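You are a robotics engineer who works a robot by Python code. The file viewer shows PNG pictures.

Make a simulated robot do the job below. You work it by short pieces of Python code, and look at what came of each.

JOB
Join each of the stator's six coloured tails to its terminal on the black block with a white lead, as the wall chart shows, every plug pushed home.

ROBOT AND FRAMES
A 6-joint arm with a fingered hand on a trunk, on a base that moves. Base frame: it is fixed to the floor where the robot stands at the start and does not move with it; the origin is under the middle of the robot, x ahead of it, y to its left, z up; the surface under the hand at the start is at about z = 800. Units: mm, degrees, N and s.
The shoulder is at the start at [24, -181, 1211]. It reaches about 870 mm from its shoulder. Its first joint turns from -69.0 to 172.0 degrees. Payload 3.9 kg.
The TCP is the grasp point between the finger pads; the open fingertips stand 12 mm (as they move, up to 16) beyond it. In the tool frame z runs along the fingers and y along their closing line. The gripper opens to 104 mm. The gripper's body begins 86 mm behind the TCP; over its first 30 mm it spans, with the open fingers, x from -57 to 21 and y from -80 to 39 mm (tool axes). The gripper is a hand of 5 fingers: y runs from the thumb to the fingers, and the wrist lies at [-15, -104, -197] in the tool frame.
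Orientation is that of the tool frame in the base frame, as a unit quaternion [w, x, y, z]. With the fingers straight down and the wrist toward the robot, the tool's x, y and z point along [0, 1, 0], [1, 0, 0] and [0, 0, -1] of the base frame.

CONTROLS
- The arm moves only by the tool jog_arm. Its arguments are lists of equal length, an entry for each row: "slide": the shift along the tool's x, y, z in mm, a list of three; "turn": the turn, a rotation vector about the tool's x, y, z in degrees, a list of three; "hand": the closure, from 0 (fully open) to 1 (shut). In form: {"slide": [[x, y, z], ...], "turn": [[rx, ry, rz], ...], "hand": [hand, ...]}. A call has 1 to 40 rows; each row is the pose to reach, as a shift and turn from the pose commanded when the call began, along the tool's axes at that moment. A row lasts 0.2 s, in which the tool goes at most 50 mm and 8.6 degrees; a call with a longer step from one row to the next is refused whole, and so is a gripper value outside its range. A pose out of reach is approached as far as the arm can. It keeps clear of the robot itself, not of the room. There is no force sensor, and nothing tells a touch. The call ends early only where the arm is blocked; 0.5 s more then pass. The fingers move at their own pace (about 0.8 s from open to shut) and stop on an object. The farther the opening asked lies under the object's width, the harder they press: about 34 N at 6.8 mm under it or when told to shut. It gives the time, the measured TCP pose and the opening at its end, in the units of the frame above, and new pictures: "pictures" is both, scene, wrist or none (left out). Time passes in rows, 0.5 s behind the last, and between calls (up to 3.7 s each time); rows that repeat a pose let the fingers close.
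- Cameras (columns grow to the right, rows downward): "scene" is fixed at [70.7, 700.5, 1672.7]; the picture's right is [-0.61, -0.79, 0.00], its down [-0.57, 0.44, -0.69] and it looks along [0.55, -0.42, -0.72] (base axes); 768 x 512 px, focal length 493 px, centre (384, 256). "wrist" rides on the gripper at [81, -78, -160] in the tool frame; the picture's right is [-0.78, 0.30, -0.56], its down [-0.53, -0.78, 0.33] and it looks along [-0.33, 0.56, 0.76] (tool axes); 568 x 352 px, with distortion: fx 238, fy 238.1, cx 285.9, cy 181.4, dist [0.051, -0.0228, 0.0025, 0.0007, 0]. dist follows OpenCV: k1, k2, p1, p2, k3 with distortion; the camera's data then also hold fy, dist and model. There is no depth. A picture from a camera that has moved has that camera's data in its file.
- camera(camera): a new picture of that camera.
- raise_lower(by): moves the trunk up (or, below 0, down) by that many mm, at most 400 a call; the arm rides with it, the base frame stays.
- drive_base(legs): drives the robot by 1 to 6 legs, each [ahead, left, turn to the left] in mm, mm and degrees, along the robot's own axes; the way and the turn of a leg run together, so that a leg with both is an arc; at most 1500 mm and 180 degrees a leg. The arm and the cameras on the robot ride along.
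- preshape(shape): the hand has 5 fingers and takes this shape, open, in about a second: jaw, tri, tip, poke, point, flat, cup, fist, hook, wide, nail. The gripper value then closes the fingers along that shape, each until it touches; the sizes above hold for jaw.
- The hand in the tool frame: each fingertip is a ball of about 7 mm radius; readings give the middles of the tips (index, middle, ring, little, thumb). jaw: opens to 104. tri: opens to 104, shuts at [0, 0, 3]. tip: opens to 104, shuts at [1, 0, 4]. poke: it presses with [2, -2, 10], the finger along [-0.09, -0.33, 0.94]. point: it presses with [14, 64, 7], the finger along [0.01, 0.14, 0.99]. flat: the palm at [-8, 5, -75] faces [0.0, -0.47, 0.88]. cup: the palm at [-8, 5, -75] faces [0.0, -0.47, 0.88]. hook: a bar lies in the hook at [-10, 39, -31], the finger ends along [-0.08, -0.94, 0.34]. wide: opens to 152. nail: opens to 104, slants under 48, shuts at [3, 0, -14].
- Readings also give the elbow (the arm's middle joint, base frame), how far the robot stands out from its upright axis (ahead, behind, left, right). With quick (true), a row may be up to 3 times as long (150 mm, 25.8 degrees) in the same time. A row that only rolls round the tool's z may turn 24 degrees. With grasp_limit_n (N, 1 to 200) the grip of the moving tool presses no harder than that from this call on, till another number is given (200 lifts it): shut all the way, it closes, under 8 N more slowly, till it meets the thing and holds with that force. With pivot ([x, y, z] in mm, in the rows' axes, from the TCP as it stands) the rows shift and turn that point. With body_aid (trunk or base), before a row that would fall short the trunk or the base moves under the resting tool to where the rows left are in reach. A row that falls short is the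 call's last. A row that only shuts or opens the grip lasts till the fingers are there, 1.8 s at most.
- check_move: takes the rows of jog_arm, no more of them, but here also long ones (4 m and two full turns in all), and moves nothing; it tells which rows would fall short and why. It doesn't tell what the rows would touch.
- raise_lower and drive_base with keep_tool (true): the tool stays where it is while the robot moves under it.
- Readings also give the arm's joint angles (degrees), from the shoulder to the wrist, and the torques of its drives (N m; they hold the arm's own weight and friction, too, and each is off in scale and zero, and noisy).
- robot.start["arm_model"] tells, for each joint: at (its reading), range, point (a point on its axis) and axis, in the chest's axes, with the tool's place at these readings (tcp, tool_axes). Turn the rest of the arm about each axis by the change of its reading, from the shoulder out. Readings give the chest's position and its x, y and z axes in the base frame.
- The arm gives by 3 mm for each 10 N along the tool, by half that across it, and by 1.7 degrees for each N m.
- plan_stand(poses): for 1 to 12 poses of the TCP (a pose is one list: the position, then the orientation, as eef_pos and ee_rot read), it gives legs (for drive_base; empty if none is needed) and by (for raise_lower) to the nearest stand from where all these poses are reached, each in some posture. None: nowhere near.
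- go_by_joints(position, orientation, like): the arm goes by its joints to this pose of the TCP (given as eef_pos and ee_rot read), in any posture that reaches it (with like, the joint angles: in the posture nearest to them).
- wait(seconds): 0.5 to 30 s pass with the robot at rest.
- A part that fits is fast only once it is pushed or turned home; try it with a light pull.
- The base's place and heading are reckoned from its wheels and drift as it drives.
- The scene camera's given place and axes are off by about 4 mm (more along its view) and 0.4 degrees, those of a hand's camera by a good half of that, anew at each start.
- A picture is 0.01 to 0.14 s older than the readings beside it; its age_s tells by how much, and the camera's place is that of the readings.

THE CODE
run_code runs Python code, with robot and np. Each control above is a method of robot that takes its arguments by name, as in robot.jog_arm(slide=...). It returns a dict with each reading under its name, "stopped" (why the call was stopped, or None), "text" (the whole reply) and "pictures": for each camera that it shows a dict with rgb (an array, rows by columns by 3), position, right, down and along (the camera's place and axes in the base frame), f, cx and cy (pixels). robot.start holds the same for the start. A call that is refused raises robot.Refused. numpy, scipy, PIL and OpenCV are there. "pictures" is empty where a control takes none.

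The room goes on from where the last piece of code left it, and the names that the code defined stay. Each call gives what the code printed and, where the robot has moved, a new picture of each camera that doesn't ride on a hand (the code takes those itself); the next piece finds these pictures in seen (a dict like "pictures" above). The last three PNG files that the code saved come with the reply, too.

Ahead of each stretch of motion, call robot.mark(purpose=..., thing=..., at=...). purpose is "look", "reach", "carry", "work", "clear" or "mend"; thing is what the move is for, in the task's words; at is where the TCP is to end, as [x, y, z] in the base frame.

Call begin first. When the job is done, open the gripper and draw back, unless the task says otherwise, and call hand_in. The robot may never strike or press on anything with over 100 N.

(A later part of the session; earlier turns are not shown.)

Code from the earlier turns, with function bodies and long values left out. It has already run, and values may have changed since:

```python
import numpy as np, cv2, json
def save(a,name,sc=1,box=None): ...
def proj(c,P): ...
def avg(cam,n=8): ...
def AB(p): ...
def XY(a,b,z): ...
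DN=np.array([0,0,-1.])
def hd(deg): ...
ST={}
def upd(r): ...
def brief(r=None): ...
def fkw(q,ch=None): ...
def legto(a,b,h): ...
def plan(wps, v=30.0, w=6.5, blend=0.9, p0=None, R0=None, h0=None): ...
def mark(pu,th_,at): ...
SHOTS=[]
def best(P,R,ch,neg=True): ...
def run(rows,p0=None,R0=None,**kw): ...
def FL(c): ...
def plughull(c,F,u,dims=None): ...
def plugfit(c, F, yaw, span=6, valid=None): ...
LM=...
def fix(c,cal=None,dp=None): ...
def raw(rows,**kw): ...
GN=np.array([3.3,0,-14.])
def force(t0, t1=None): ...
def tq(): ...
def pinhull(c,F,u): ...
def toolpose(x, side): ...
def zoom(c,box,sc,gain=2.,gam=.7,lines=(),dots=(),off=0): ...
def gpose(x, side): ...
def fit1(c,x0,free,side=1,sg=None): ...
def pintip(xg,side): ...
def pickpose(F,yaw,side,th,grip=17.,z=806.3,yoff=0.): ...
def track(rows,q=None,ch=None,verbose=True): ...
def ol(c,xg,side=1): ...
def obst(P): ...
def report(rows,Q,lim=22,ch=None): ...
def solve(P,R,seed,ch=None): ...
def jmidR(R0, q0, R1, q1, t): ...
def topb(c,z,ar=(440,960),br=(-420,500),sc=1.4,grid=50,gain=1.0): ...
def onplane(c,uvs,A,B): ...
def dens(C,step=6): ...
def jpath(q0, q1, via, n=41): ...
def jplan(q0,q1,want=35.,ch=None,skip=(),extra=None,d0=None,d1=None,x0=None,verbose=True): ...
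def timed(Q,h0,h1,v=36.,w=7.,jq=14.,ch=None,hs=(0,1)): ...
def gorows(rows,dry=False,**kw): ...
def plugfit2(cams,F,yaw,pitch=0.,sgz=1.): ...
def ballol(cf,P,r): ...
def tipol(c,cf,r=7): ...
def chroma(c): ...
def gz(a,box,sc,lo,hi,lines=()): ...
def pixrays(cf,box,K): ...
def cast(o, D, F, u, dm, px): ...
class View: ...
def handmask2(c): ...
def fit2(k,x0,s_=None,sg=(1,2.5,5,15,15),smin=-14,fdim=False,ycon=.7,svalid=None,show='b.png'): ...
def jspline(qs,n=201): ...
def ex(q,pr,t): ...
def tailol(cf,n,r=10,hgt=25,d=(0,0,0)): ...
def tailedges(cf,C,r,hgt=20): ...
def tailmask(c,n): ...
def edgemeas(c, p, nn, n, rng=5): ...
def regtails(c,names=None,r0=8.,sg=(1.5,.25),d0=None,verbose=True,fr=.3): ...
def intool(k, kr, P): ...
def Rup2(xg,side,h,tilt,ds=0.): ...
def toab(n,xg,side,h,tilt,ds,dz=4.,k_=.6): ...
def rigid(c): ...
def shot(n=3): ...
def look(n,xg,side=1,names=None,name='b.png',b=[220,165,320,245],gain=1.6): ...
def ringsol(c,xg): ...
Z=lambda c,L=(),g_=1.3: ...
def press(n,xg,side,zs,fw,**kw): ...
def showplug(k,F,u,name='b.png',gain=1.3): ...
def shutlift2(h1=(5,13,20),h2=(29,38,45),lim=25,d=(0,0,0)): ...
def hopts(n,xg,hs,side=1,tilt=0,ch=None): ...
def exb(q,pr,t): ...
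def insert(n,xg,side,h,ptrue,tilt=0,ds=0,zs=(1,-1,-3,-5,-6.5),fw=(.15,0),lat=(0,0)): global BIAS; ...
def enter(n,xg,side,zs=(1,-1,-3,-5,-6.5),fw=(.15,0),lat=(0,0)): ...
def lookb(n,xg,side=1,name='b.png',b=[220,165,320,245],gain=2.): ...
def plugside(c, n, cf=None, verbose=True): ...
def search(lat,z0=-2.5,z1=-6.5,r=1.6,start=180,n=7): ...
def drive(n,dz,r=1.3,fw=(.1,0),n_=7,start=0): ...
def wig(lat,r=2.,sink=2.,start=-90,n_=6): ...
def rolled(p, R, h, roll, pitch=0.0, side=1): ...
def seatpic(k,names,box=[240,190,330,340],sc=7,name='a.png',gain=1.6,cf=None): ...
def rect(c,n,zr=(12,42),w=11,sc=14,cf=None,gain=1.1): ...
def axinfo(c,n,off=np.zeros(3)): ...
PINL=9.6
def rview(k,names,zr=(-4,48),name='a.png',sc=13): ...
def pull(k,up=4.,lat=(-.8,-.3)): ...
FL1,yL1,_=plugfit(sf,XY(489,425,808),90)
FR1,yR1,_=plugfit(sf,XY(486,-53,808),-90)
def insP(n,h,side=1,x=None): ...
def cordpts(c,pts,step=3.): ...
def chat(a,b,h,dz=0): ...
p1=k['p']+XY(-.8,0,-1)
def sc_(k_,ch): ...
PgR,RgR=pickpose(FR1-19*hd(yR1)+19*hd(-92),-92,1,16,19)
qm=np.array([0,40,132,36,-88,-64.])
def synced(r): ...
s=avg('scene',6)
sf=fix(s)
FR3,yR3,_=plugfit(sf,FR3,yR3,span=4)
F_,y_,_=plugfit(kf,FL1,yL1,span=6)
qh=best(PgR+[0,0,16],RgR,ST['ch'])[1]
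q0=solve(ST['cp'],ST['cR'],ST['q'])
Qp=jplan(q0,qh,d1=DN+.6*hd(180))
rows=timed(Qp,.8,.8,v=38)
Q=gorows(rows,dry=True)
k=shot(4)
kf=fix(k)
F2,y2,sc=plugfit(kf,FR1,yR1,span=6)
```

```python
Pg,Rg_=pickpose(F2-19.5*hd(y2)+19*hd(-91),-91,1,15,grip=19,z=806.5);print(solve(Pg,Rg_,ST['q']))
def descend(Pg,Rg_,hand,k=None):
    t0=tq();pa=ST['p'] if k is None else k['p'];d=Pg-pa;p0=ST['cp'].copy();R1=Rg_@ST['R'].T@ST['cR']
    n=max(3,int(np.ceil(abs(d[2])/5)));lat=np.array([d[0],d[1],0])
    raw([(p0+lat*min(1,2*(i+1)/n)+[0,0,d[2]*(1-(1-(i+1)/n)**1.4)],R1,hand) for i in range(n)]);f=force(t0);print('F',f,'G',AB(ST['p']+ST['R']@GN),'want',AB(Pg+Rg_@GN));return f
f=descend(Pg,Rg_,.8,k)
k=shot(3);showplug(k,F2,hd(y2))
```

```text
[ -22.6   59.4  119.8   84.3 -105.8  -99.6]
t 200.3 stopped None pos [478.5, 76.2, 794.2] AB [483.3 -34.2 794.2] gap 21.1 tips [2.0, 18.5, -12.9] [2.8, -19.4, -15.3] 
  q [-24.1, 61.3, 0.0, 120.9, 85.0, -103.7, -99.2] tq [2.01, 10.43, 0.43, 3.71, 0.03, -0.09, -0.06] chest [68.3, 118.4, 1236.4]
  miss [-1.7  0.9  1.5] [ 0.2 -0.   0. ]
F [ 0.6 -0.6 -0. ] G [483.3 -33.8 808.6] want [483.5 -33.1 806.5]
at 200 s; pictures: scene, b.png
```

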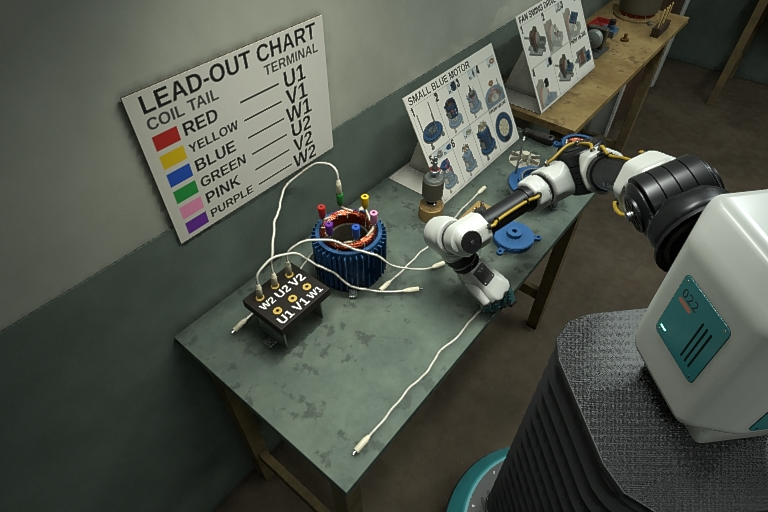

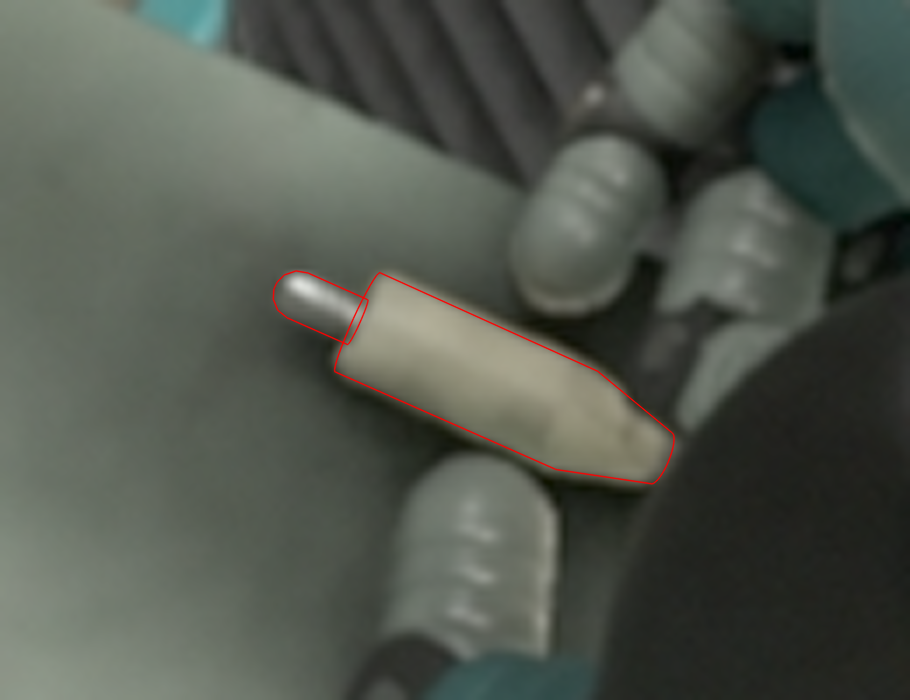

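```python
mark('carry','white lead plug to the red tail',LM['red']+[0,0,20])
p1=ST['cp']+[0,0,-2.3];t0=tq()
raw([(p1,None,.8),(p1,None,1.)],grasp_limit_n=5);print(force(t0))
raw([(p1+XY(a,0,z),None,1.) for a,z in((0,5),(1,13),(5,21),(10,27))])
k=shot(6);x1,sc=fit1(k,[-1.2,-13,19.5,14,-1],[0,2,4],sg=np.array([1.5,3,4,12,10]));print(x1)
y=fit2(k,x1,None,show=None);b=[235,180,335,250];save(np.hstack([zoom(k,b,9,gain=1.2),zoom(k,b,9,gain=1.2,lines=ol(k,y[:5]))]),'b.png')
```

```text
t 201.2 stopped None pos [478.0, 76.6, 793.8] AB [482.9 -33.7 793.8] gap 9.7 tips [2.5, 10.3, -14.1] [2.0, -13.9, -15.0] 
  q [-24.0, 60.9, 0.0, 120.9, 84.8, -103.9, -99.3] tq [1.05, 11.18, 0.88, 2.73, -0.26, 0.43, -0.14] chest [69.0, 121.0, 1237.2]
  miss [-2.2  1.3  3.4] [ 0.2 -0.   0.2]
[-1.   0.2  5. ]
t 203.2 stopped None pos [489.2, 78.6, 818.7] AB [494.3 -34.3 818.7] gap 7.5 tips [2.5, 10.3, -14.1] [2.8, -13.8, -15.2] 
  q [-26.0, 71.6, 0.0, 122.2, 93.0, -96.8, -98.6] tq [1.98, 12.25, 0.78, 2.21, 0.21, -0.2, -0.06] chest [69.3, 119.4, 1237.9]
  miss [-0.8  1.1  1.3] [ 0.2 -0.1  0.1]
[ -0.3 -13.   19.   14.   -1.1]
fit [-1.75, -15.41, 20.75, 23.31, 4.04, 0.0, 0.0, -0.0, 5.76, 9.6, 2.59] sd [0.5, 1.1, 0.4, 0.2, 0.7] cost 71.0 tip [30.8  0.4 -3.4]
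at 203 s; pictures: scene, b.png
```

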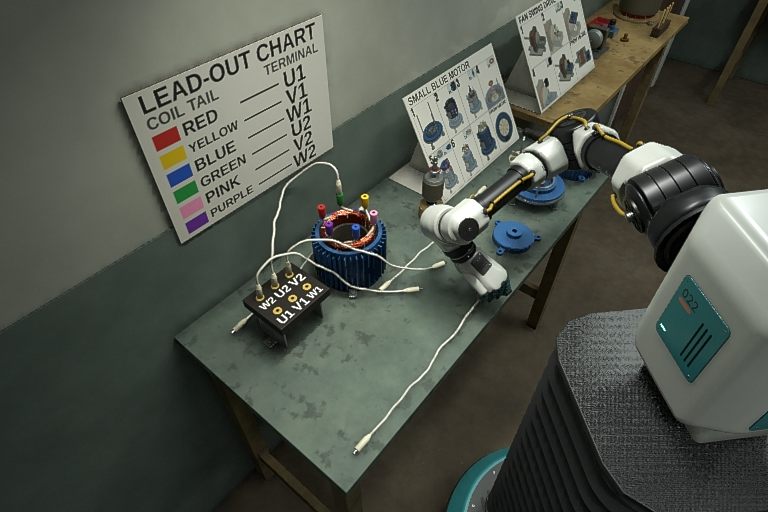

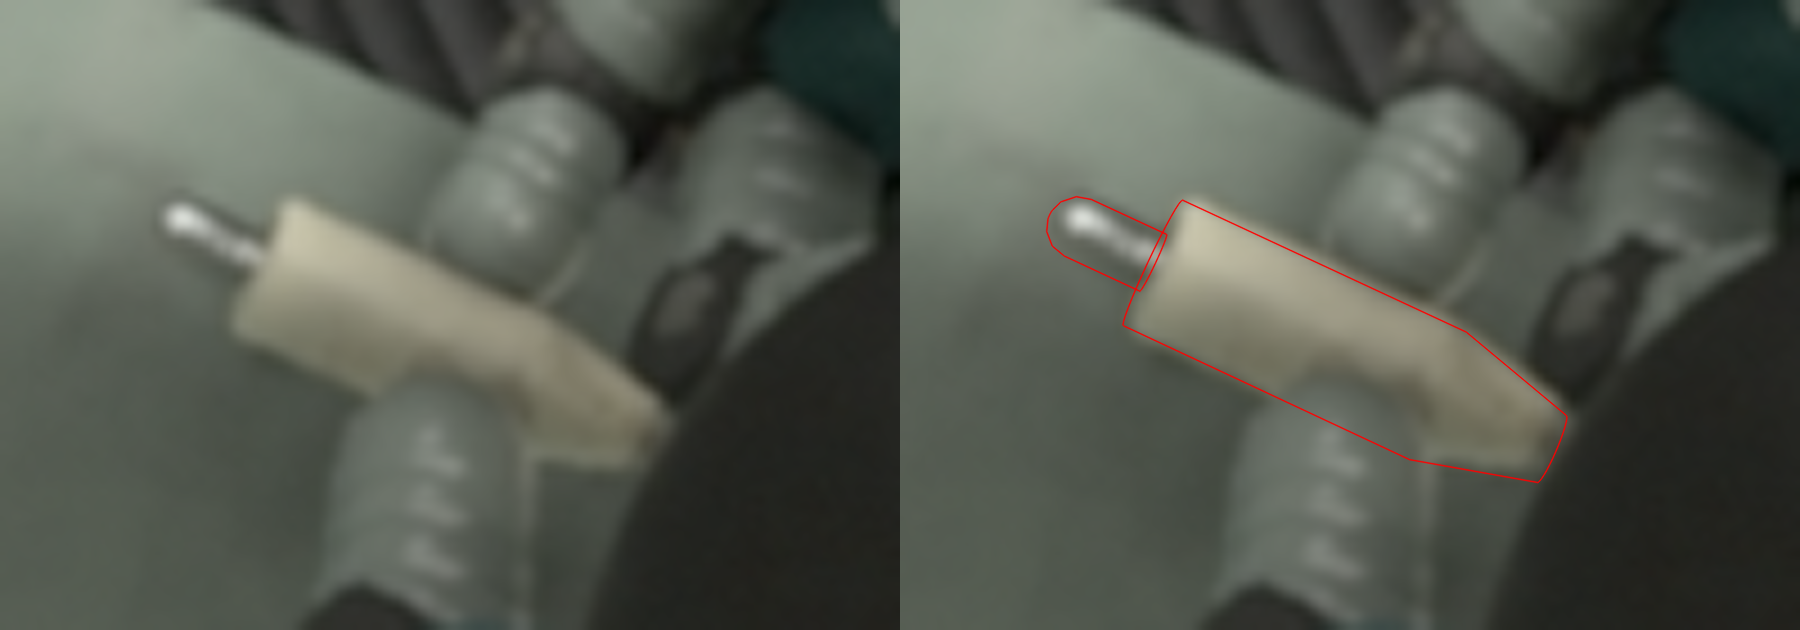

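```python
kpick=k;xg=np.array([-.3,-12.5,19.3,11,-1.]);tp=pintip(xg,1);hopts('red',xg,(-50,-42,-35,-28,-20))
hR=-35
Rh=Rup2(xg,1,hR,0);Ph=LM['red']+[0,0,32]-Rh@tp;qh=best(Ph,Rh,ST['ch'])[1];q0=solve(ST['cp'],ST['cR'],ST['q']);print(q0,qh)
def ext(n):
    def ex(q,pr,t):
        T=AB(pr[0]+pr[1]@tp);d=np.hypot(T[0]-792,T[1]-102);dg=np.linalg.norm(T[:2]-AB(LM[n])[:2])
        return [.4*max(0,min(1045-max(0,d-90)*1.3,1017+dg*.8)-T[2])]
    return ex
Qp=jplan(q0,qh,extra=ext('red'),d0=-DN+.7*hd(20),d1=DN+.7*hd(0),x0=np.array([15,0,0,10,0,0,15,10,10,20,-10,0.]));rows=timed(Qp,1.,1.,v=32);Q=gorows(rows,dry=True)
for (p,R,h),q in list(zip(rows,Q))[::2]:print(AB(p+R@tp).round(),q.round(),AB(-R@toolpose(gpose(xg,1),1)[1]*10).round())
```

```text
red -50 40 [ 21.  20.  84. -53. -61. -13.] {'blue': (16, 'tmeta'), 'purple': (20, 'tmeta'), 'cord V2': (19, 'palm')}
red -42 42 [ 16.  23.  90. -46. -55. -16.] {'blue': (14, 'tmeta'), 'cord V2': (20, 'palm')}
red -35 42 [ 12.  27.  94. -40. -51. -18.] {'blue': (14, 'tmeta'), 'purple': (20, 'palm')}
red -28 37 [  8.  32.  97. -33. -45. -19.] {'green': (21, 'tIP'), 'blue': (14, 'tbase'), 'purple': (18, 'palm'), 'plug green': (18, 'tIP')}
red -20 30 [  3.  38. 100. -27. -39. -18.] {'green': (18, 'tIP'), 'blue': (15, 'tbase'), 'purple': (16, 'iMCP'), 'plug green': (13, 'tIP'), 'cord G': (21, 'tIP')}
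[-24.4  69.1 121.2  91.9 -99.6 -98.8] [ 15.3  28.4  99.1 -33.9 -55.9 -25.1]
via [  6.  28.  28.  33. -30.  16.  23.  -7.  40.   4. -39.  14.] cost 21.6
rows 27 err 0 maxstep 9.5 margin 8.0 body 32.9 26 min|q6| 56.0 minq4 99.0 end [ 15.3  28.4  99.1 -33.9 -55.9 -25.1]
  near: {'bench': (26, 'itip', 0), 'plug green': (26, 'tIP', 26), 'cord G': (29, 'tIP', 26)}
every row is in reach
fingertips at the last pose, as now bent (base frame): [[791.0, 330.0, 1047.0], [751.0, 331.0, 1066.0], [746.0, 329.0, 1083.0], [742.0, 330.0, 1095.0], [781.0, 309.0, 1047.0]]
[499. -62. 838.] [ -24.   70.  122.   92. -100.  -98.] [ 0. 10. -1.]
[525. -47. 874.] [ -19.   72.  126.   88. -103.  -88.] [ 0. 10. -1.]
[554. -24. 908.] [ -13.   71.  131.   81. -106.  -78.] [ 1. 10. -1.]
[578.   2. 933.] [  -8.   69.  134.   73. -107.  -70.] [ 2. 10. -1.]
[599.  27. 953.] [  -3.   66.  135.   65. -107.  -64.] [4. 9. 1.]
[620.  52. 972.] [   1.   63.  136.   57. -106.  -58.] [4. 9. 3.]
[640.  76. 990.] [   4.   59.  136.   48. -105.  -53.] [5. 7. 4.]
[ 661.   97. 1008.] [   8.   55.  135.   38. -102.  -48.] [5. 6. 6.]
[ 684.  115. 1026.] [ 11.  50. 134.  29. -99. -44.] [5. 4. 7.]
[ 710.  129. 1043.] [ 13.  46. 131.  18. -95. -40.] [5. 2. 9.]
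[ 741.  137. 1057.] [ 15.  41. 127.   6. -89. -36.] [4. 0. 9.]
[ 779.  139. 1063.] [ 17.  35. 119.  -9. -79. -31.] [ 2. -1. 10.]
[ 827.  133. 1038.] [ 16.  30. 105. -28. -63. -26.] [ 0. -1. 10.]
[ 841.  131. 1017.] [ 15.  28.  99. -34. -56. -25.] [-0. -0. 10.]
at 203 s; pictures: scene
```

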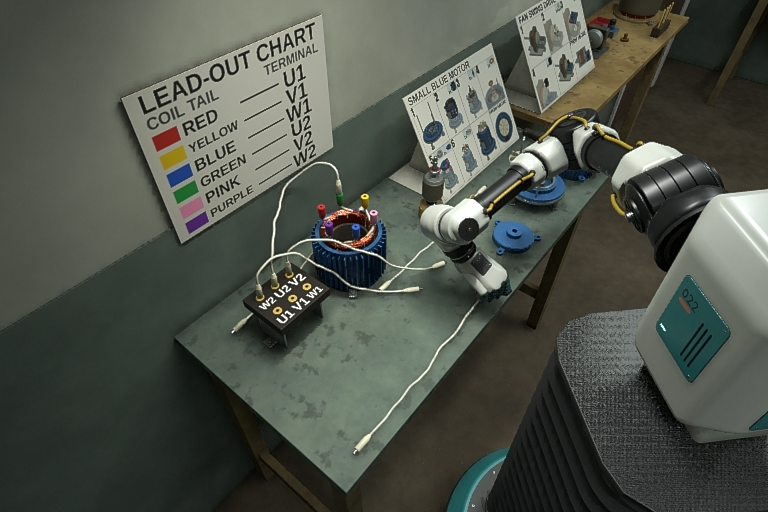

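```python
hR=-25
Rh=Rup2(xg,1,hR,0);Ph=LM['red']+[0,0,32]-Rh@tp;qh=best(Ph,Rh,ST['ch'])[1]
Qp=jplan(q0,qh,extra=ext('red'),d0=-DN+.7*hd(20),d1=DN+.7*hd(0),x0=np.array([6,28,28,33,-30,16,23,-7,40,4,-39,14.]));rows=timed(Qp,1.,1.,v=32)
gorows(rows,grasp_limit_n=25)
k=shot(8);xr=regtails(k,sg=(4,.25));kr=fix(k,dp=xr[:6]);Gs=intool(k,kr,LM['red']);print('red seen',AB(Gs),'rigid-cmd',AB(k['p']-k['cp']))
save(zoom(k,[0,0,568,352],2,gain=1.4),'a.png')
b=[235,180,335,250];save(np.hstack([zoom(k,b,9,gain=1.4),zoom(k,b,9,gain=1.4,lines=ol(k,xg))]),'b.png')
```

```text
via [  7.  23.  21.  35. -31.  16.  24.  -1.  43.   8. -48.  18.] cost 21.8
rows 26 err 0 maxstep 10.4 margin 8.0 body 37.9 25 min|q6| 49.0 minq4 104.0 end [  8.8  36.6 103.6 -23.7 -49.1 -24.4]
  near: {'bench': (26, 'itip', 0), 'plug green': (21, 'tIP', 25), 'cord G': (23, 'tIP', 25)}
t 209.5 stopped None pos [801.4, 316.3, 1046.5] AB [ 852.2  126.4 1046.5] gap 4.9 tips [4.5, 7.9, -13.9] [3.1, -11.2, -15.3] 
  q [8.3, 37.0, 0.0, 104.8, -23.3, -50.0, -24.5] tq [8.18, 11.11, 0.64, 5.98, -0.93, 0.66, 0.02] chest [70.4, 121.3, 1236.6]
  miss [-0.9  1.  -0.3] [-0.2  0.3 -0. ]
cam shift [-0.1 -1.3  1.1] rot [0.3, 0.03, 0.09] r 7.93
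   red [(7, 0.1), (7, -0.3), (11, -0.7)]
   green [(12, 0.1), (12, -0.0), (11, 0.2)]
   yellow [(3, 0.1), (6, -0.3)]
   pink [(12, -0.0), (5, -0.2)]
   blue [(12, 0.0), (12, 0.0), (11, -0.3)]
   purple [(12, -0.0), (12, 0.2), (11, 1.2)]
red seen [841.2 132.  983.8] rigid-cmd [-0.9  1.1 -0.9]
at 210 s; pictures: scene, a.png, b.png
```

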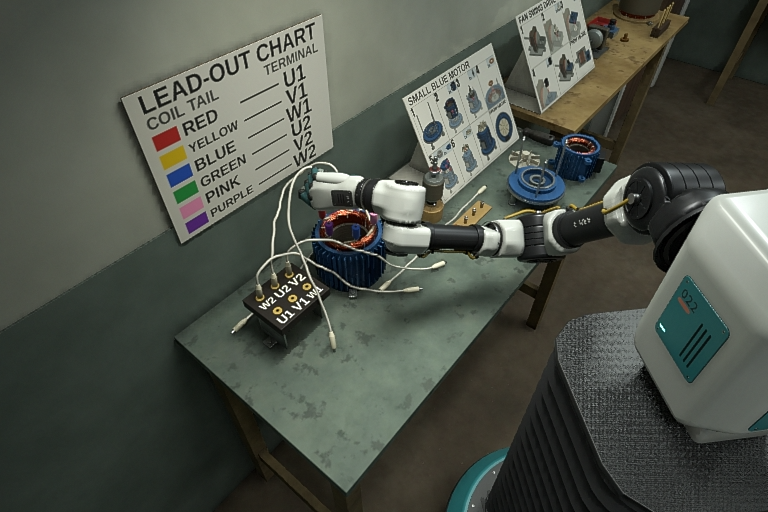

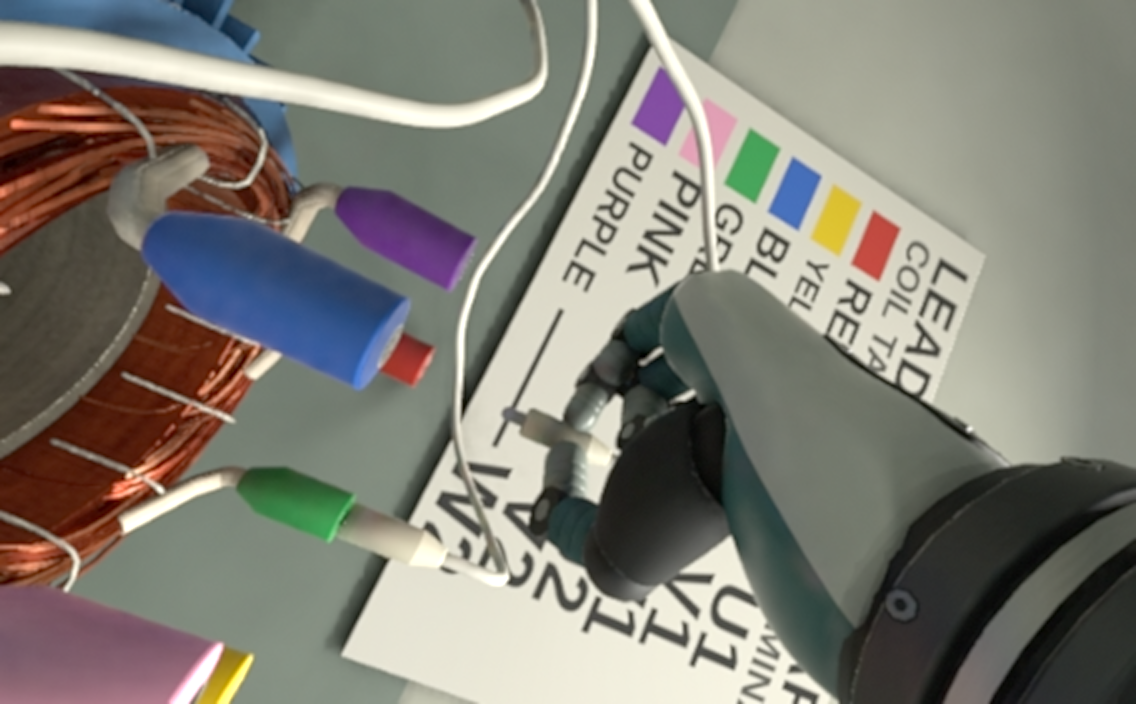

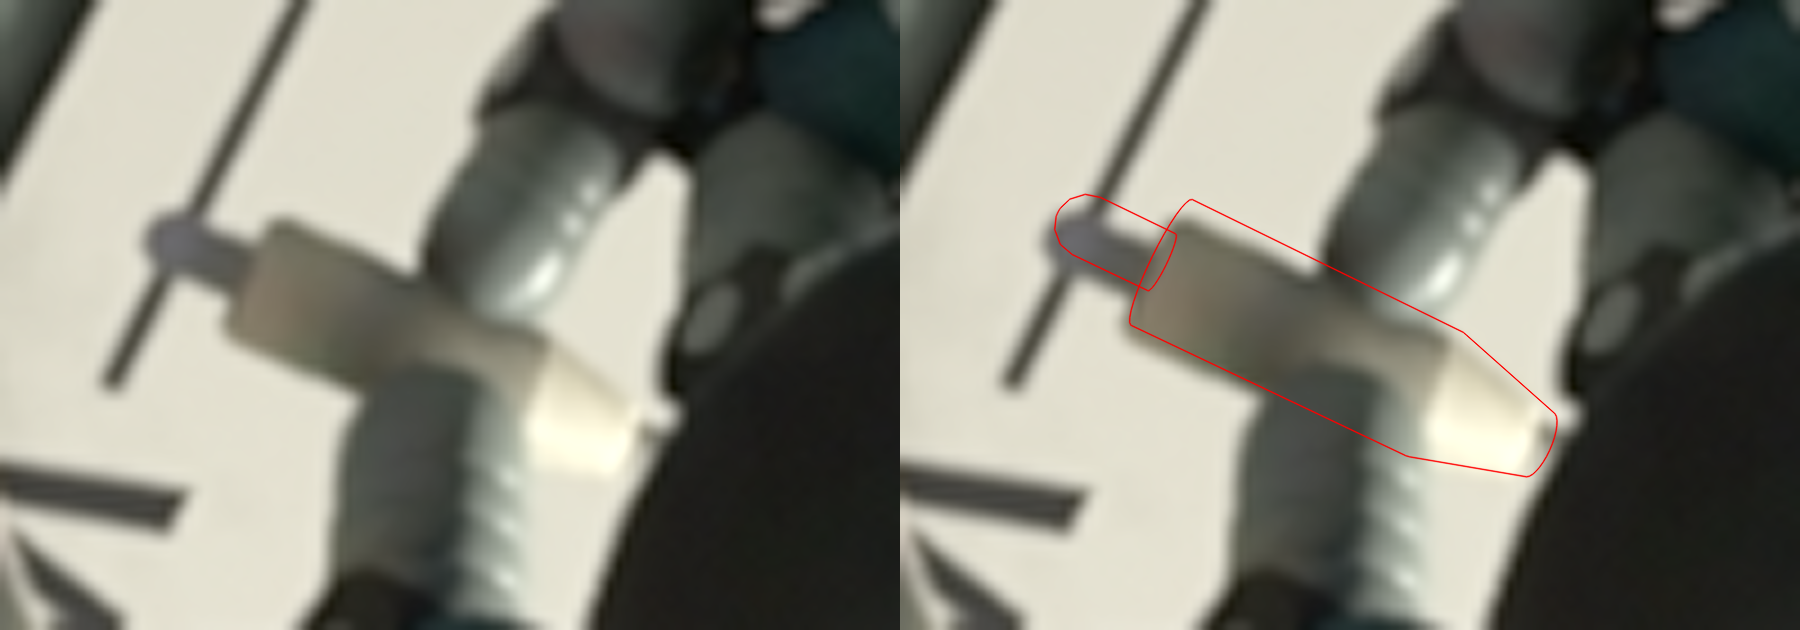

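```python
def fitz(k,x0,zt=-7.,zp=-12.3):
    # pinch depth and tip depth are held at the values that the earlier fits proved; the picture gives the rest
    x=np.array(x0,float);x[1]=zp
    for i in range(2):
        x[3]=np.degrees(np.arcsin((zt-zp)/(x[2]+PINL)));x,sc=fit1(k,x,[0,2,4],sg=np.array([1.5,3,3,12,6]))
    print('fitz',x,'tip',pintip(x,1),round(sc,1));return x
xg=fitz(k,[-.8,-12.3,20,10,-2.5]);save(np.hstack([zoom(k,b,9,gain=1.4),zoom(k,b,9,gain=1.4,lines=ol(k,xg))]),'b.png')
def aim(n,xg,h,k,Gs,ds=-1.,side=1,dz=3.,hy=(0,0)):
    off=(k['p']-k['cp'])*[1,1,0]+XY(hy[0],hy[1],0);Ri=Rup2(xg,side,h,0,ds);Pi=Gs-off-Ri@pintip(xg,side);ST['Pi']=Pi;ST['tg']=Pi+off
    rows=plan([(Pi+[0,0,dz+9],Ri,1.,14),(Pi+[0,0,dz],None,1.,5)],w=4,p0=ST['cp'],R0=ST['cR']);Q,ok=track(rows);report(rows,Q);assert ok
    run(rows,ST['cp'],ST['cR']);ST['t0']=tq()
def tview(n,xg,others=('green',),name='a.png',zr=(-14,46),names=None):
    k=shot(8);xr=regtails(k,names=names,verbose=False,sg=(3,.25));kr=fix(k,dp=xr[:6]);Gs=intool(k,kr,LM[n]);k['Gs']=Gs;k['kr']=kr
    print('pin-sock',AB(k['p']+k['R']@pintip(xg,1)-Gs),'seen',AB(Gs));axinfo(k,n,Gs-LM[n])
    save(np.hstack([rect(k,m,zr=zr,w=14,sc=12,cf=kr) for m in(n,)+tuple(others)]),name);return k
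aim('red',xg,hR,k,Gs)
k=tview('red',xg);save(zoom(k,[0,0,568,352],2,gain=1.4),'c.png')
```

```text
fitz [ -1.2 -12.3  19.3  10.6  -2.7] tip [31.4 -2.6 -7. ] 73.4
rows 7 err 0 maxstep 3.5 margin 40.0 body 35.3 6 min|q6| 43.0 minq4 99.0 end [  6.2  34.8  99.3 -32.1 -43.2 -15.2]
  near: {'plug green': (16, 'tIP', 2), 'cord G': (19, 'tIP', 3)}
t 211.0 stopped None pos [801.7, 318.0, 1017.8] AB [ 852.9  128.  1017.8] gap 4.9 tips [4.5, 7.9, -13.9] [3.1, -11.2, -15.3] 
  q [6.2, 34.7, 0.0, 99.9, -32.2, -43.7, -15.4] tq [7.84, 10.03, 0.73, 5.62, -0.91, 0.7, 0.03] chest [70.3, 121.2, 1236.6]
  miss [-1.3  1.8  1.3] [-0.1 -0.1 -0.2]
pin-sock [-0.  -0.4  2.5] seen [841.  132.7 985.2]
# 79 axis at x=3 [  3.   -0.4 -12.4] tips [4.5, 7.9, -13.9] [3.1, -11.2, -15.3] pinch h 31.5 rigid-cmd [-1.2  1.4  1. ]
at 211 s; pictures: scene, b.png, a.png, c.png
```

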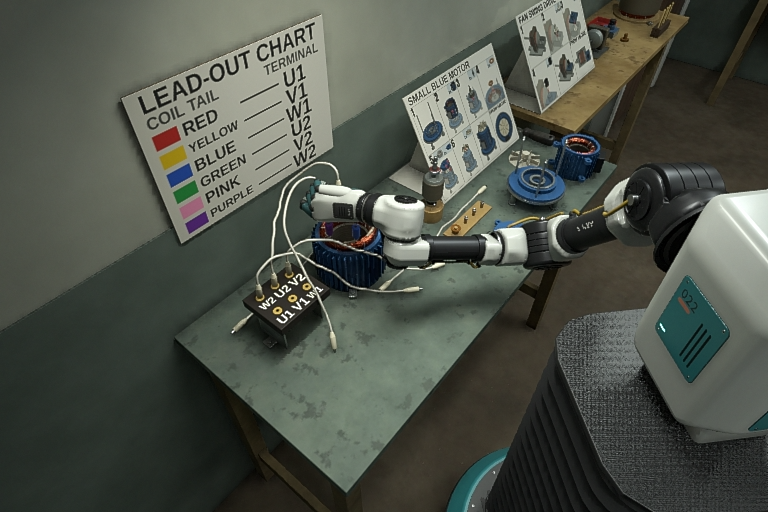

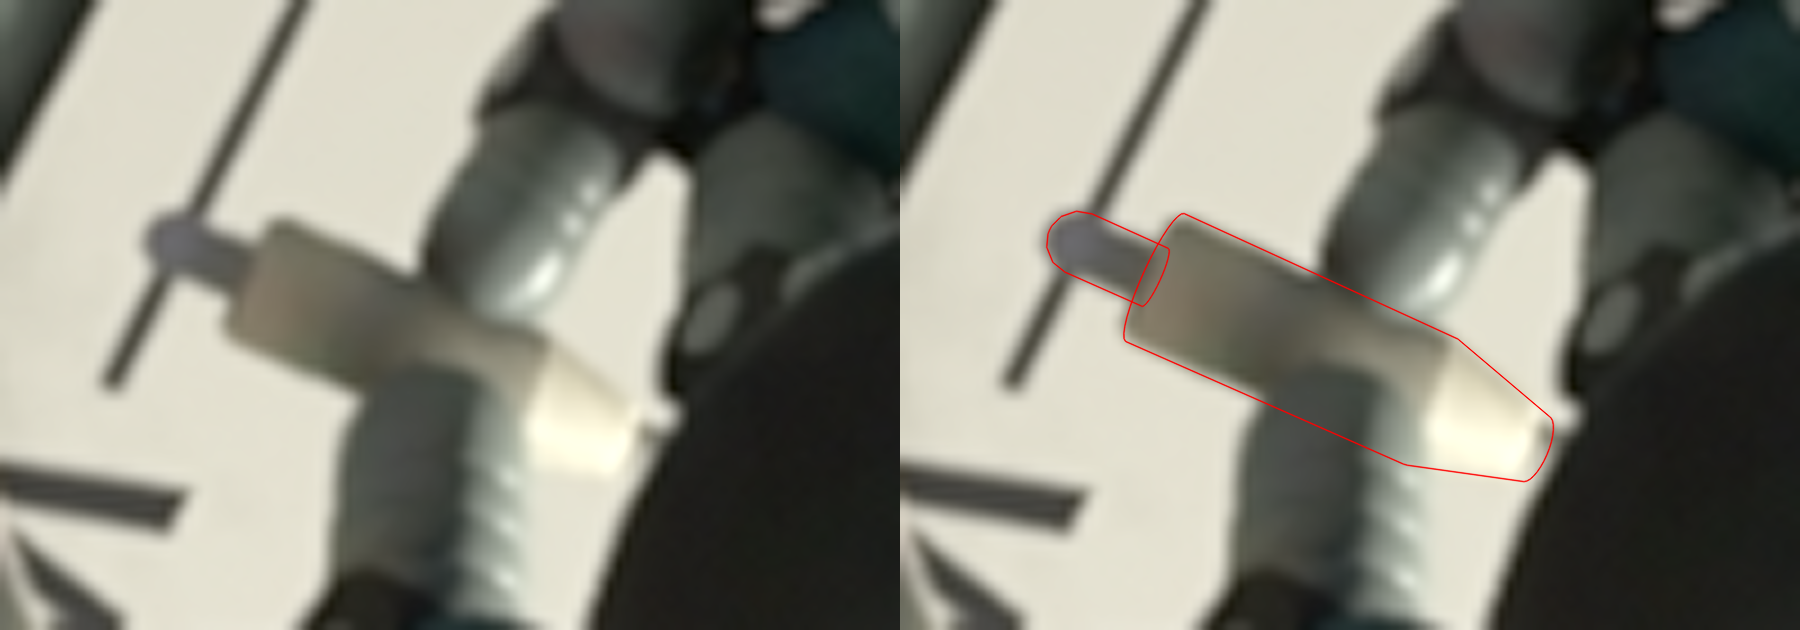

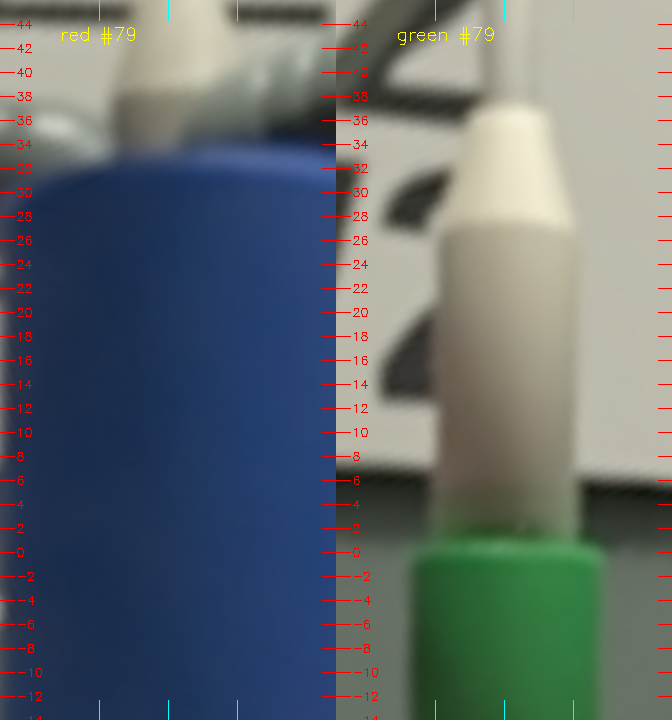

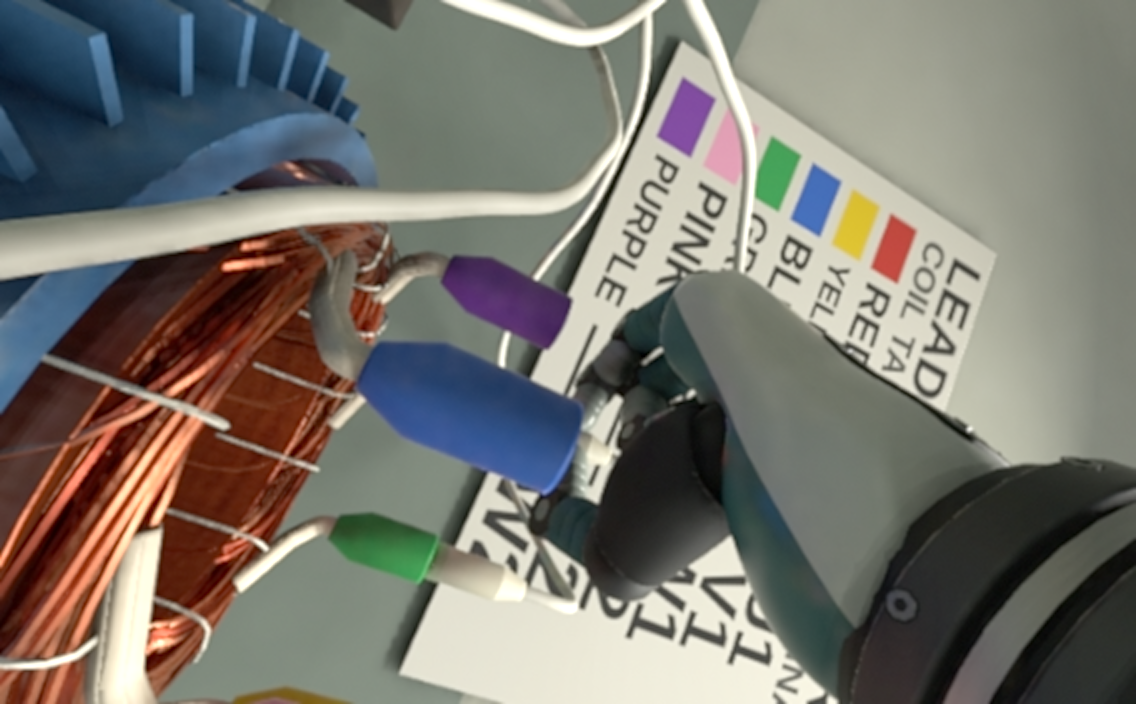

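```python
import inspect
mark('work','white lead: push its plug into the red tail',ST['Pi']+[0,0,-12])
enter('red',xg,1,zs=(1.5,-.5,-2.5,-4.5,-6),lat=(0,.3),fw=(0,0))
k=tview('red',xg)
```

```text
t 212.5 stopped None pos [799.6, 317.1, 1011.5] AB [ 850.7  127.6 1011.5] gap 5.0 tips [4.5, 7.9, -13.9] [1.9, -11.7, -14.7] 
  q [6.0, 34.1, 0.0, 98.8, -33.6, -42.5, -14.4] tq [5.38, 8.86, 0.73, 3.67, 0.35, 0.22, 0.27] chest [67.6, 120.4, 1238.3]
  miss [-3.3  0.6  4. ] [ 0.1 -0.2 -0. ]
pin [-2.2  0.5 -2. ] F [-2.  -0.3  5.8]
pin-sock [-0.7  0.5 -3.1] seen [840.1 131.8 984.7]
# 80 axis at x=3 [  3.   -0.8 -11.3] tips [4.5, 7.9, -13.9] [1.9, -11.7, -14.7] pinch h 25.6 rigid-cmd [-2.8  1.1  3.8]
at 213 s; pictures: scene, a.png
```

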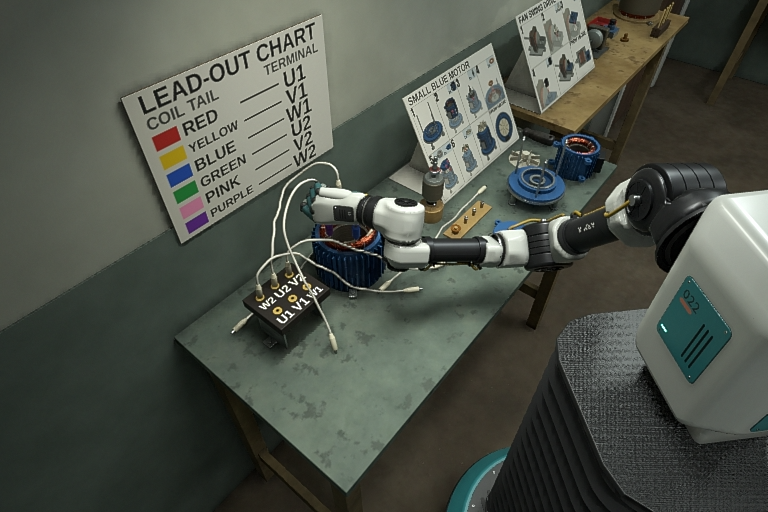

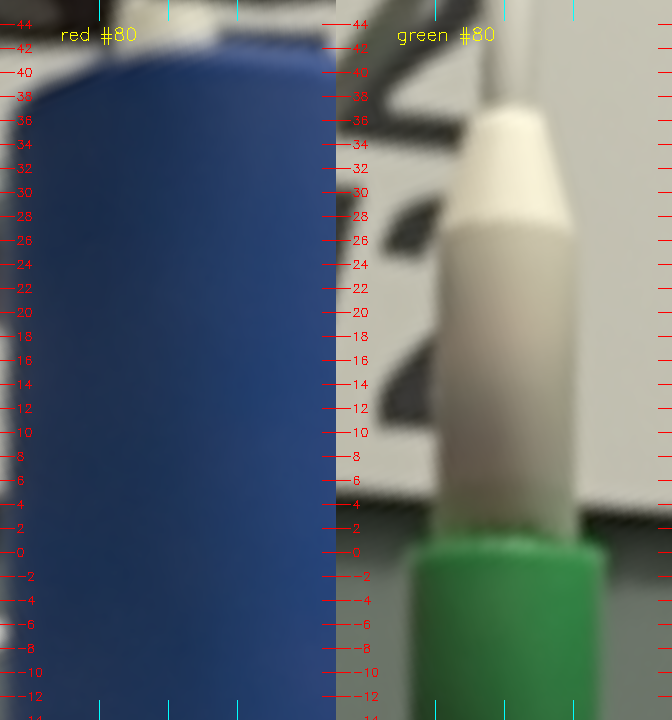

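```python
save(np.hstack([zoom(k,[200,130,340,270],6,gain=1.4),zoom(k,[200,130,340,270],6,gain=1.4,lines=ol(k,xg,1))]),'a.png')
s_=avg('scene',12)
uv=proj(fix(s_),LM['red'])[0];print(uv)
b=[int(uv[0])-30,int(uv[1])-45,int(uv[0])+30,int(uv[1])+25]
F_,u_=toolpose(gpose(xg,1),1);F_=k['R']@F_+k['p'];u_=k['R']@u_
save(np.hstack([zoom(s_,b,12,gain=1.4),zoom(s_,b,12,gain=1.4,lines=[plughull(fix(s_),F_,u_),pinhull(fix(s_),F_,u_)]+tailol(fix(s_),'red',8))]),'b.png')
```

```text
[320.7 206.1]
at 213 s; pictures: a.png, b.png
```

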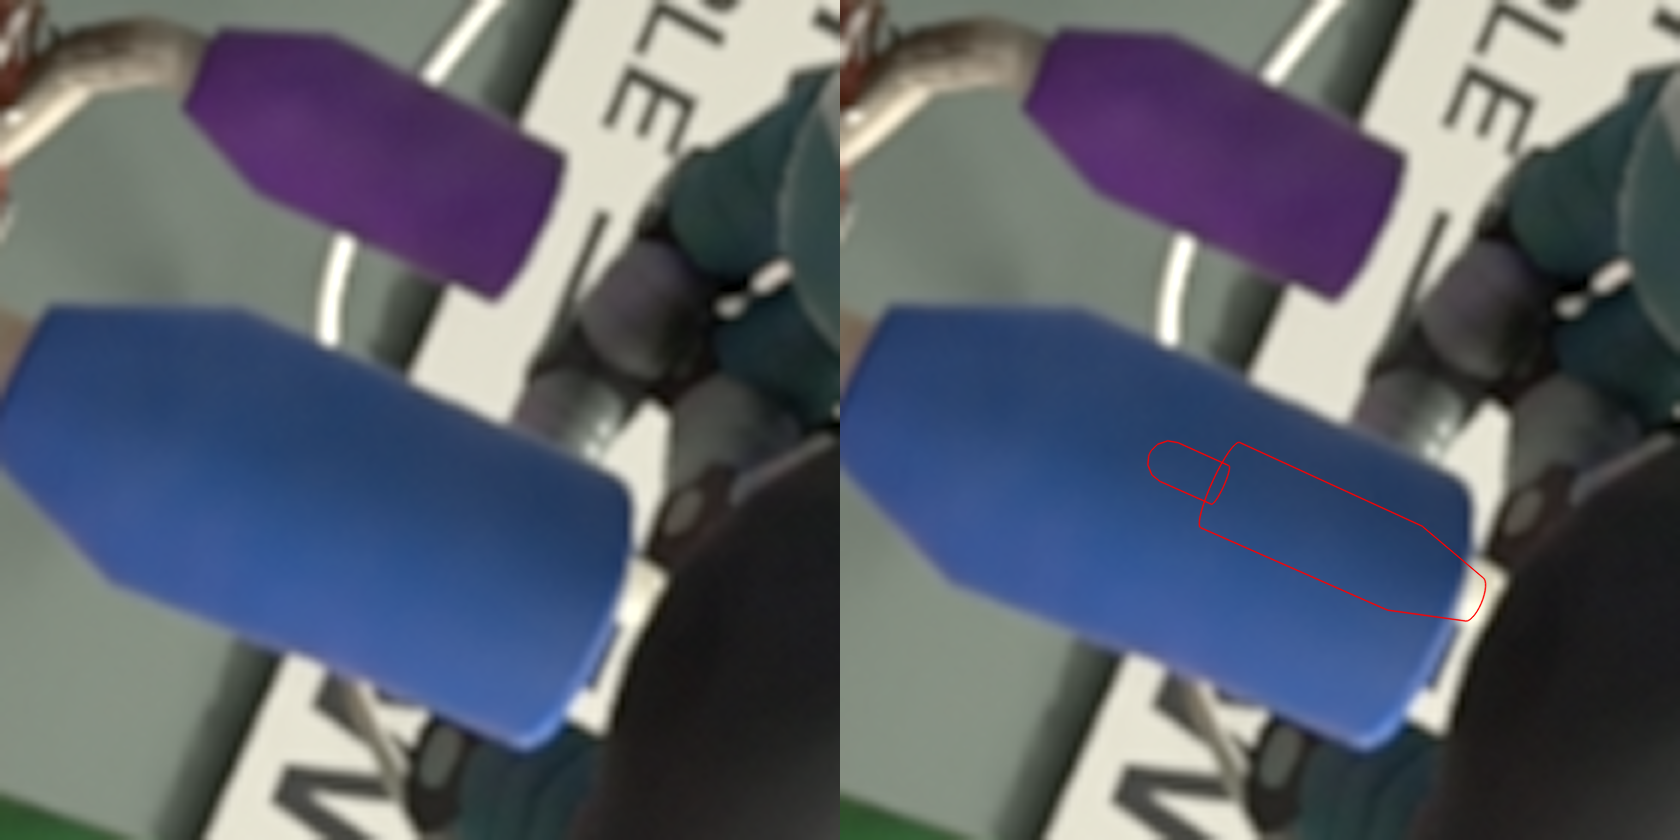

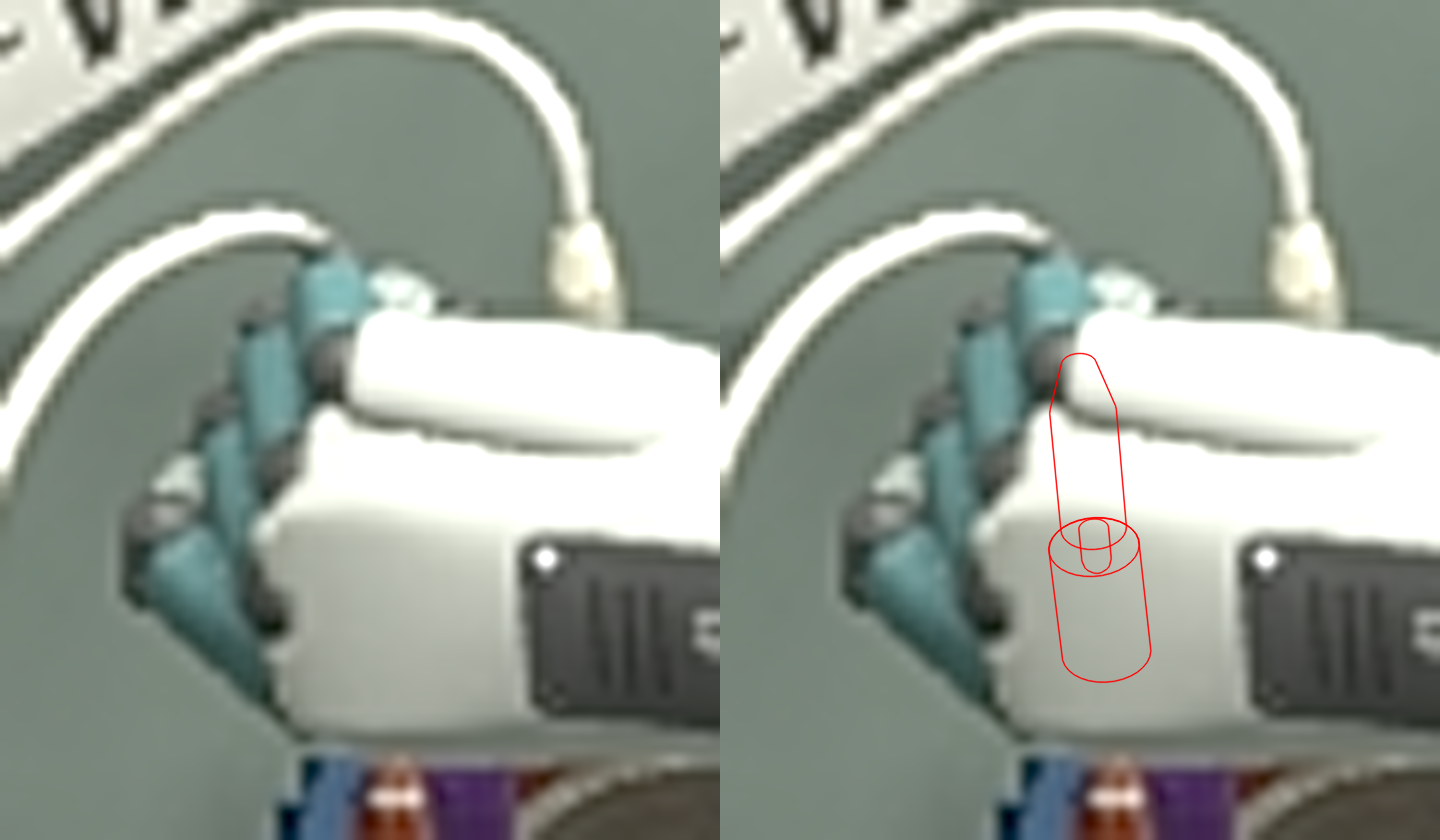

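```python
b=[285,205,335,250]
save(np.hstack([zoom(SHOTS[i],b,13,gain=1.2,lines=ol(SHOTS[i],xg,1)) for i in (78,79,80)]),'a.png')
for i in range(60,81):
    c=SHOTS[i];print(i,AB(c['p']),AB(c['p']-c['cp']) if 'cp' in c else None,c['tips'][0],c['tips'][4])
```

```text
60 [826.3 333.6 922.1] [-0.5  1.2  4.6] [4.5, 8.3, -13.8] [1.5, -11.8, -16.5]
61 [827.1 334.4 920.5] [ 0.3  2.6 10.1] [4.5, 8.3, -13.8] [0.4, -11.5, -16.1]
62 [827.  334.7 919.2] [ 0.2  3.3 12.2] [4.5, 8.3, -13.8] [0.5, -11.5, -15.7]
63 [825.7 335.1 935.8] [0.5 0.1 0.3] [4.2, 7.4, -14.9] [2.9, -13.1, -14.9]
64 [827.5 333.7 932.6] [ 1.6  1.2 13.2] [4.0, 7.5, -13.9] [-0.6, -11.0, -15.0]
65 [827.8 332.8 931. ] [ 2.3  1.4 18.5] [3.8, 8.5, -13.0] [-0.1, -9.5, -15.0]
66 [825.1 334.7 924.4] [ 1.  -1.4 -0. ] [4.3, 9.2, -14.0] [2.0, -12.7, -15.8]
67 [826.7 334.  945.3] [ 1.1 -0.9  0.9] [4.0, 7.8, -13.7] [3.2, -10.8, -15.9]
68 [826.7 334.  945.3] [ 1.1 -0.9  0.9] [4.0, 7.8, -13.7] [3.2, -10.8, -15.9]
69 [826.2 333.3 934.9] [ 0.8 -0.1 -0.6] [4.0, 7.8, -13.7] [3.2, -10.8, -15.9]
70 [826.  334.  929.2] [0.2 0.8 2.7] [4.0, 7.8, -13.7] [3.2, -10.8, -15.9]
71 [827.4 332.7 924.7] [ 1.5  2.1 11.6] [3.3, 8.4, -12.5] [-0.5, -10.5, -16.1]
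72 [823.4 334.4 919.5] [2.  3.  8.7] [3.3, 8.4, -12.5] [1.4, -11.3, -16.5]
73 [824.  333.8 921.8] [ 1.4 -0.3 -2.8] [4.6, 7.8, -13.9] [3.7, -10.9, -16.2]
74 [654.1 177.3 910.9] [-0.3  0.5 -0.4] [2.0, 18.5, -12.9] [2.1, -19.0, -15.6]
75 [485.  -29.8 807.9] [-1.3  2.  -0.5] [2.0, 18.5, -12.9] [2.1, -19.0, -15.6]
76 [483.2 -33.6 793.6] [-1.6  1.9  1. ] [2.0, 18.5, -12.9] [2.8, -19.4, -15.3]
77 [494.2 -34.6 817.6] [-0.6  1.   0.2] [2.5, 10.3, -14.1] [2.8, -13.8, -15.2]
78 [ 852.   126.3 1046. ] [-0.9  1.1 -0.9] [4.5, 7.9, -13.9] [3.1, -11.2, -15.3]
79 [ 852.6  127.4 1017.4] [-1.2  1.4  1. ] [4.5, 7.9, -13.9] [3.1, -11.2, -15.3]
80 [ 850.9  127.4 1011.2] [-2.8  1.1  3.8] [4.5, 7.9, -13.9] [1.9, -11.7, -14.7]
at 213 s; pictures: a.png
```

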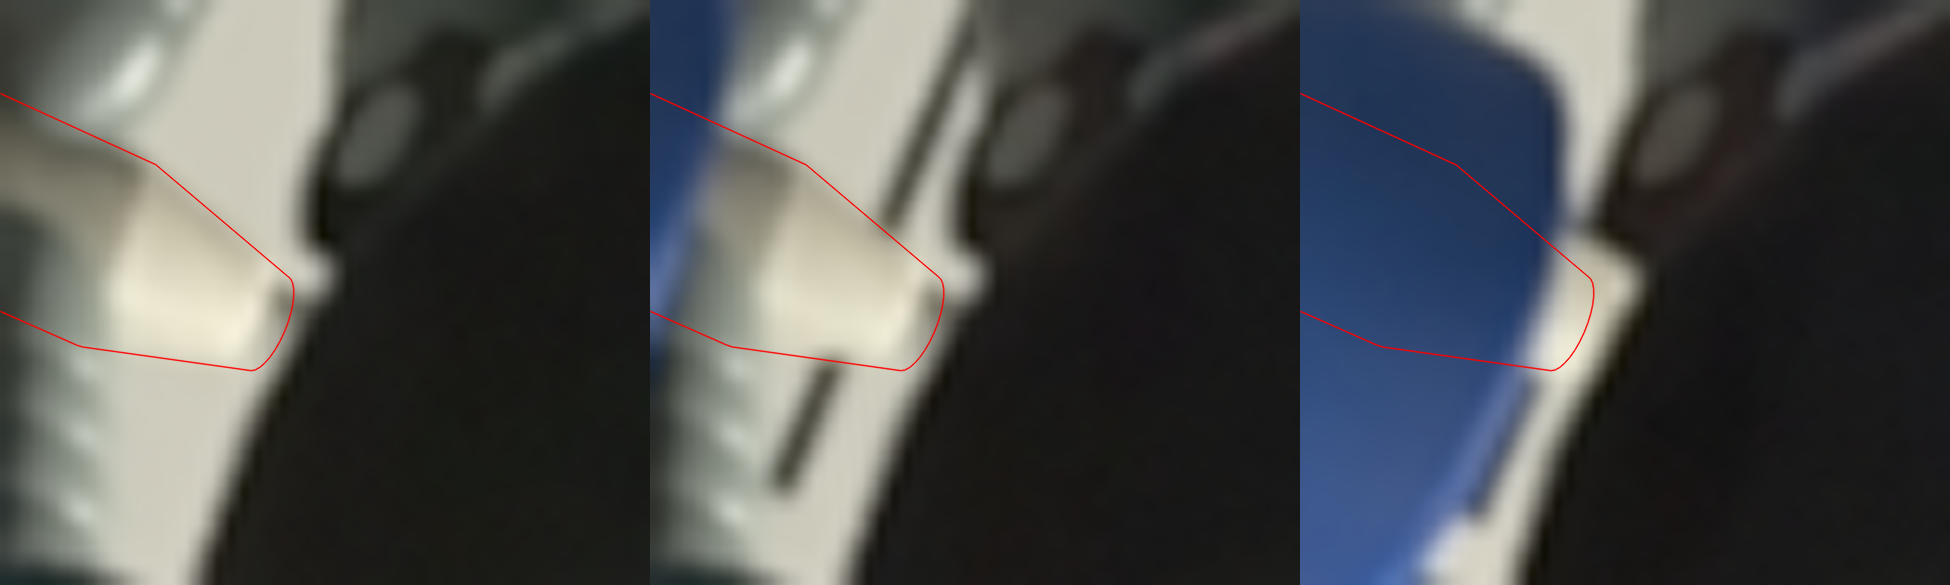

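```python
def zc(c,b,sc,lo,hi,lines=()):
    d=dict(c);I=np.clip((FL(c).astype(float)-lo)/(hi-lo)*255,0,255)
    im=cv2.resize(I[b[1]:b[3],b[0]:b[2]].astype(np.float32),None,fx=sc,fy=sc,interpolation=cv2.INTER_CUBIC);im=np.clip(im,0,255).astype(np.uint8).copy()
    for L in lines:cv2.polylines(im,[np.round(((np.array(L)+.5-b[:2])*sc-.5)*16).astype(np.int32)],True,(255,0,0),1,cv2.LINE_AA,4)
    return im
b=np.array([290,212,318,240])
save(np.vstack([np.hstack([zc(SHOTS[i],b,26,120,255,ol(SHOTS[i],xg,1)) for i in (79,80)]),np.hstack([zc(SHOTS[i],b,26,0,120,ol(SHOTS[i],xg,1)) for i in (79,80)])]),'a.png')
```

```text
at 213 s; pictures: a.png
```

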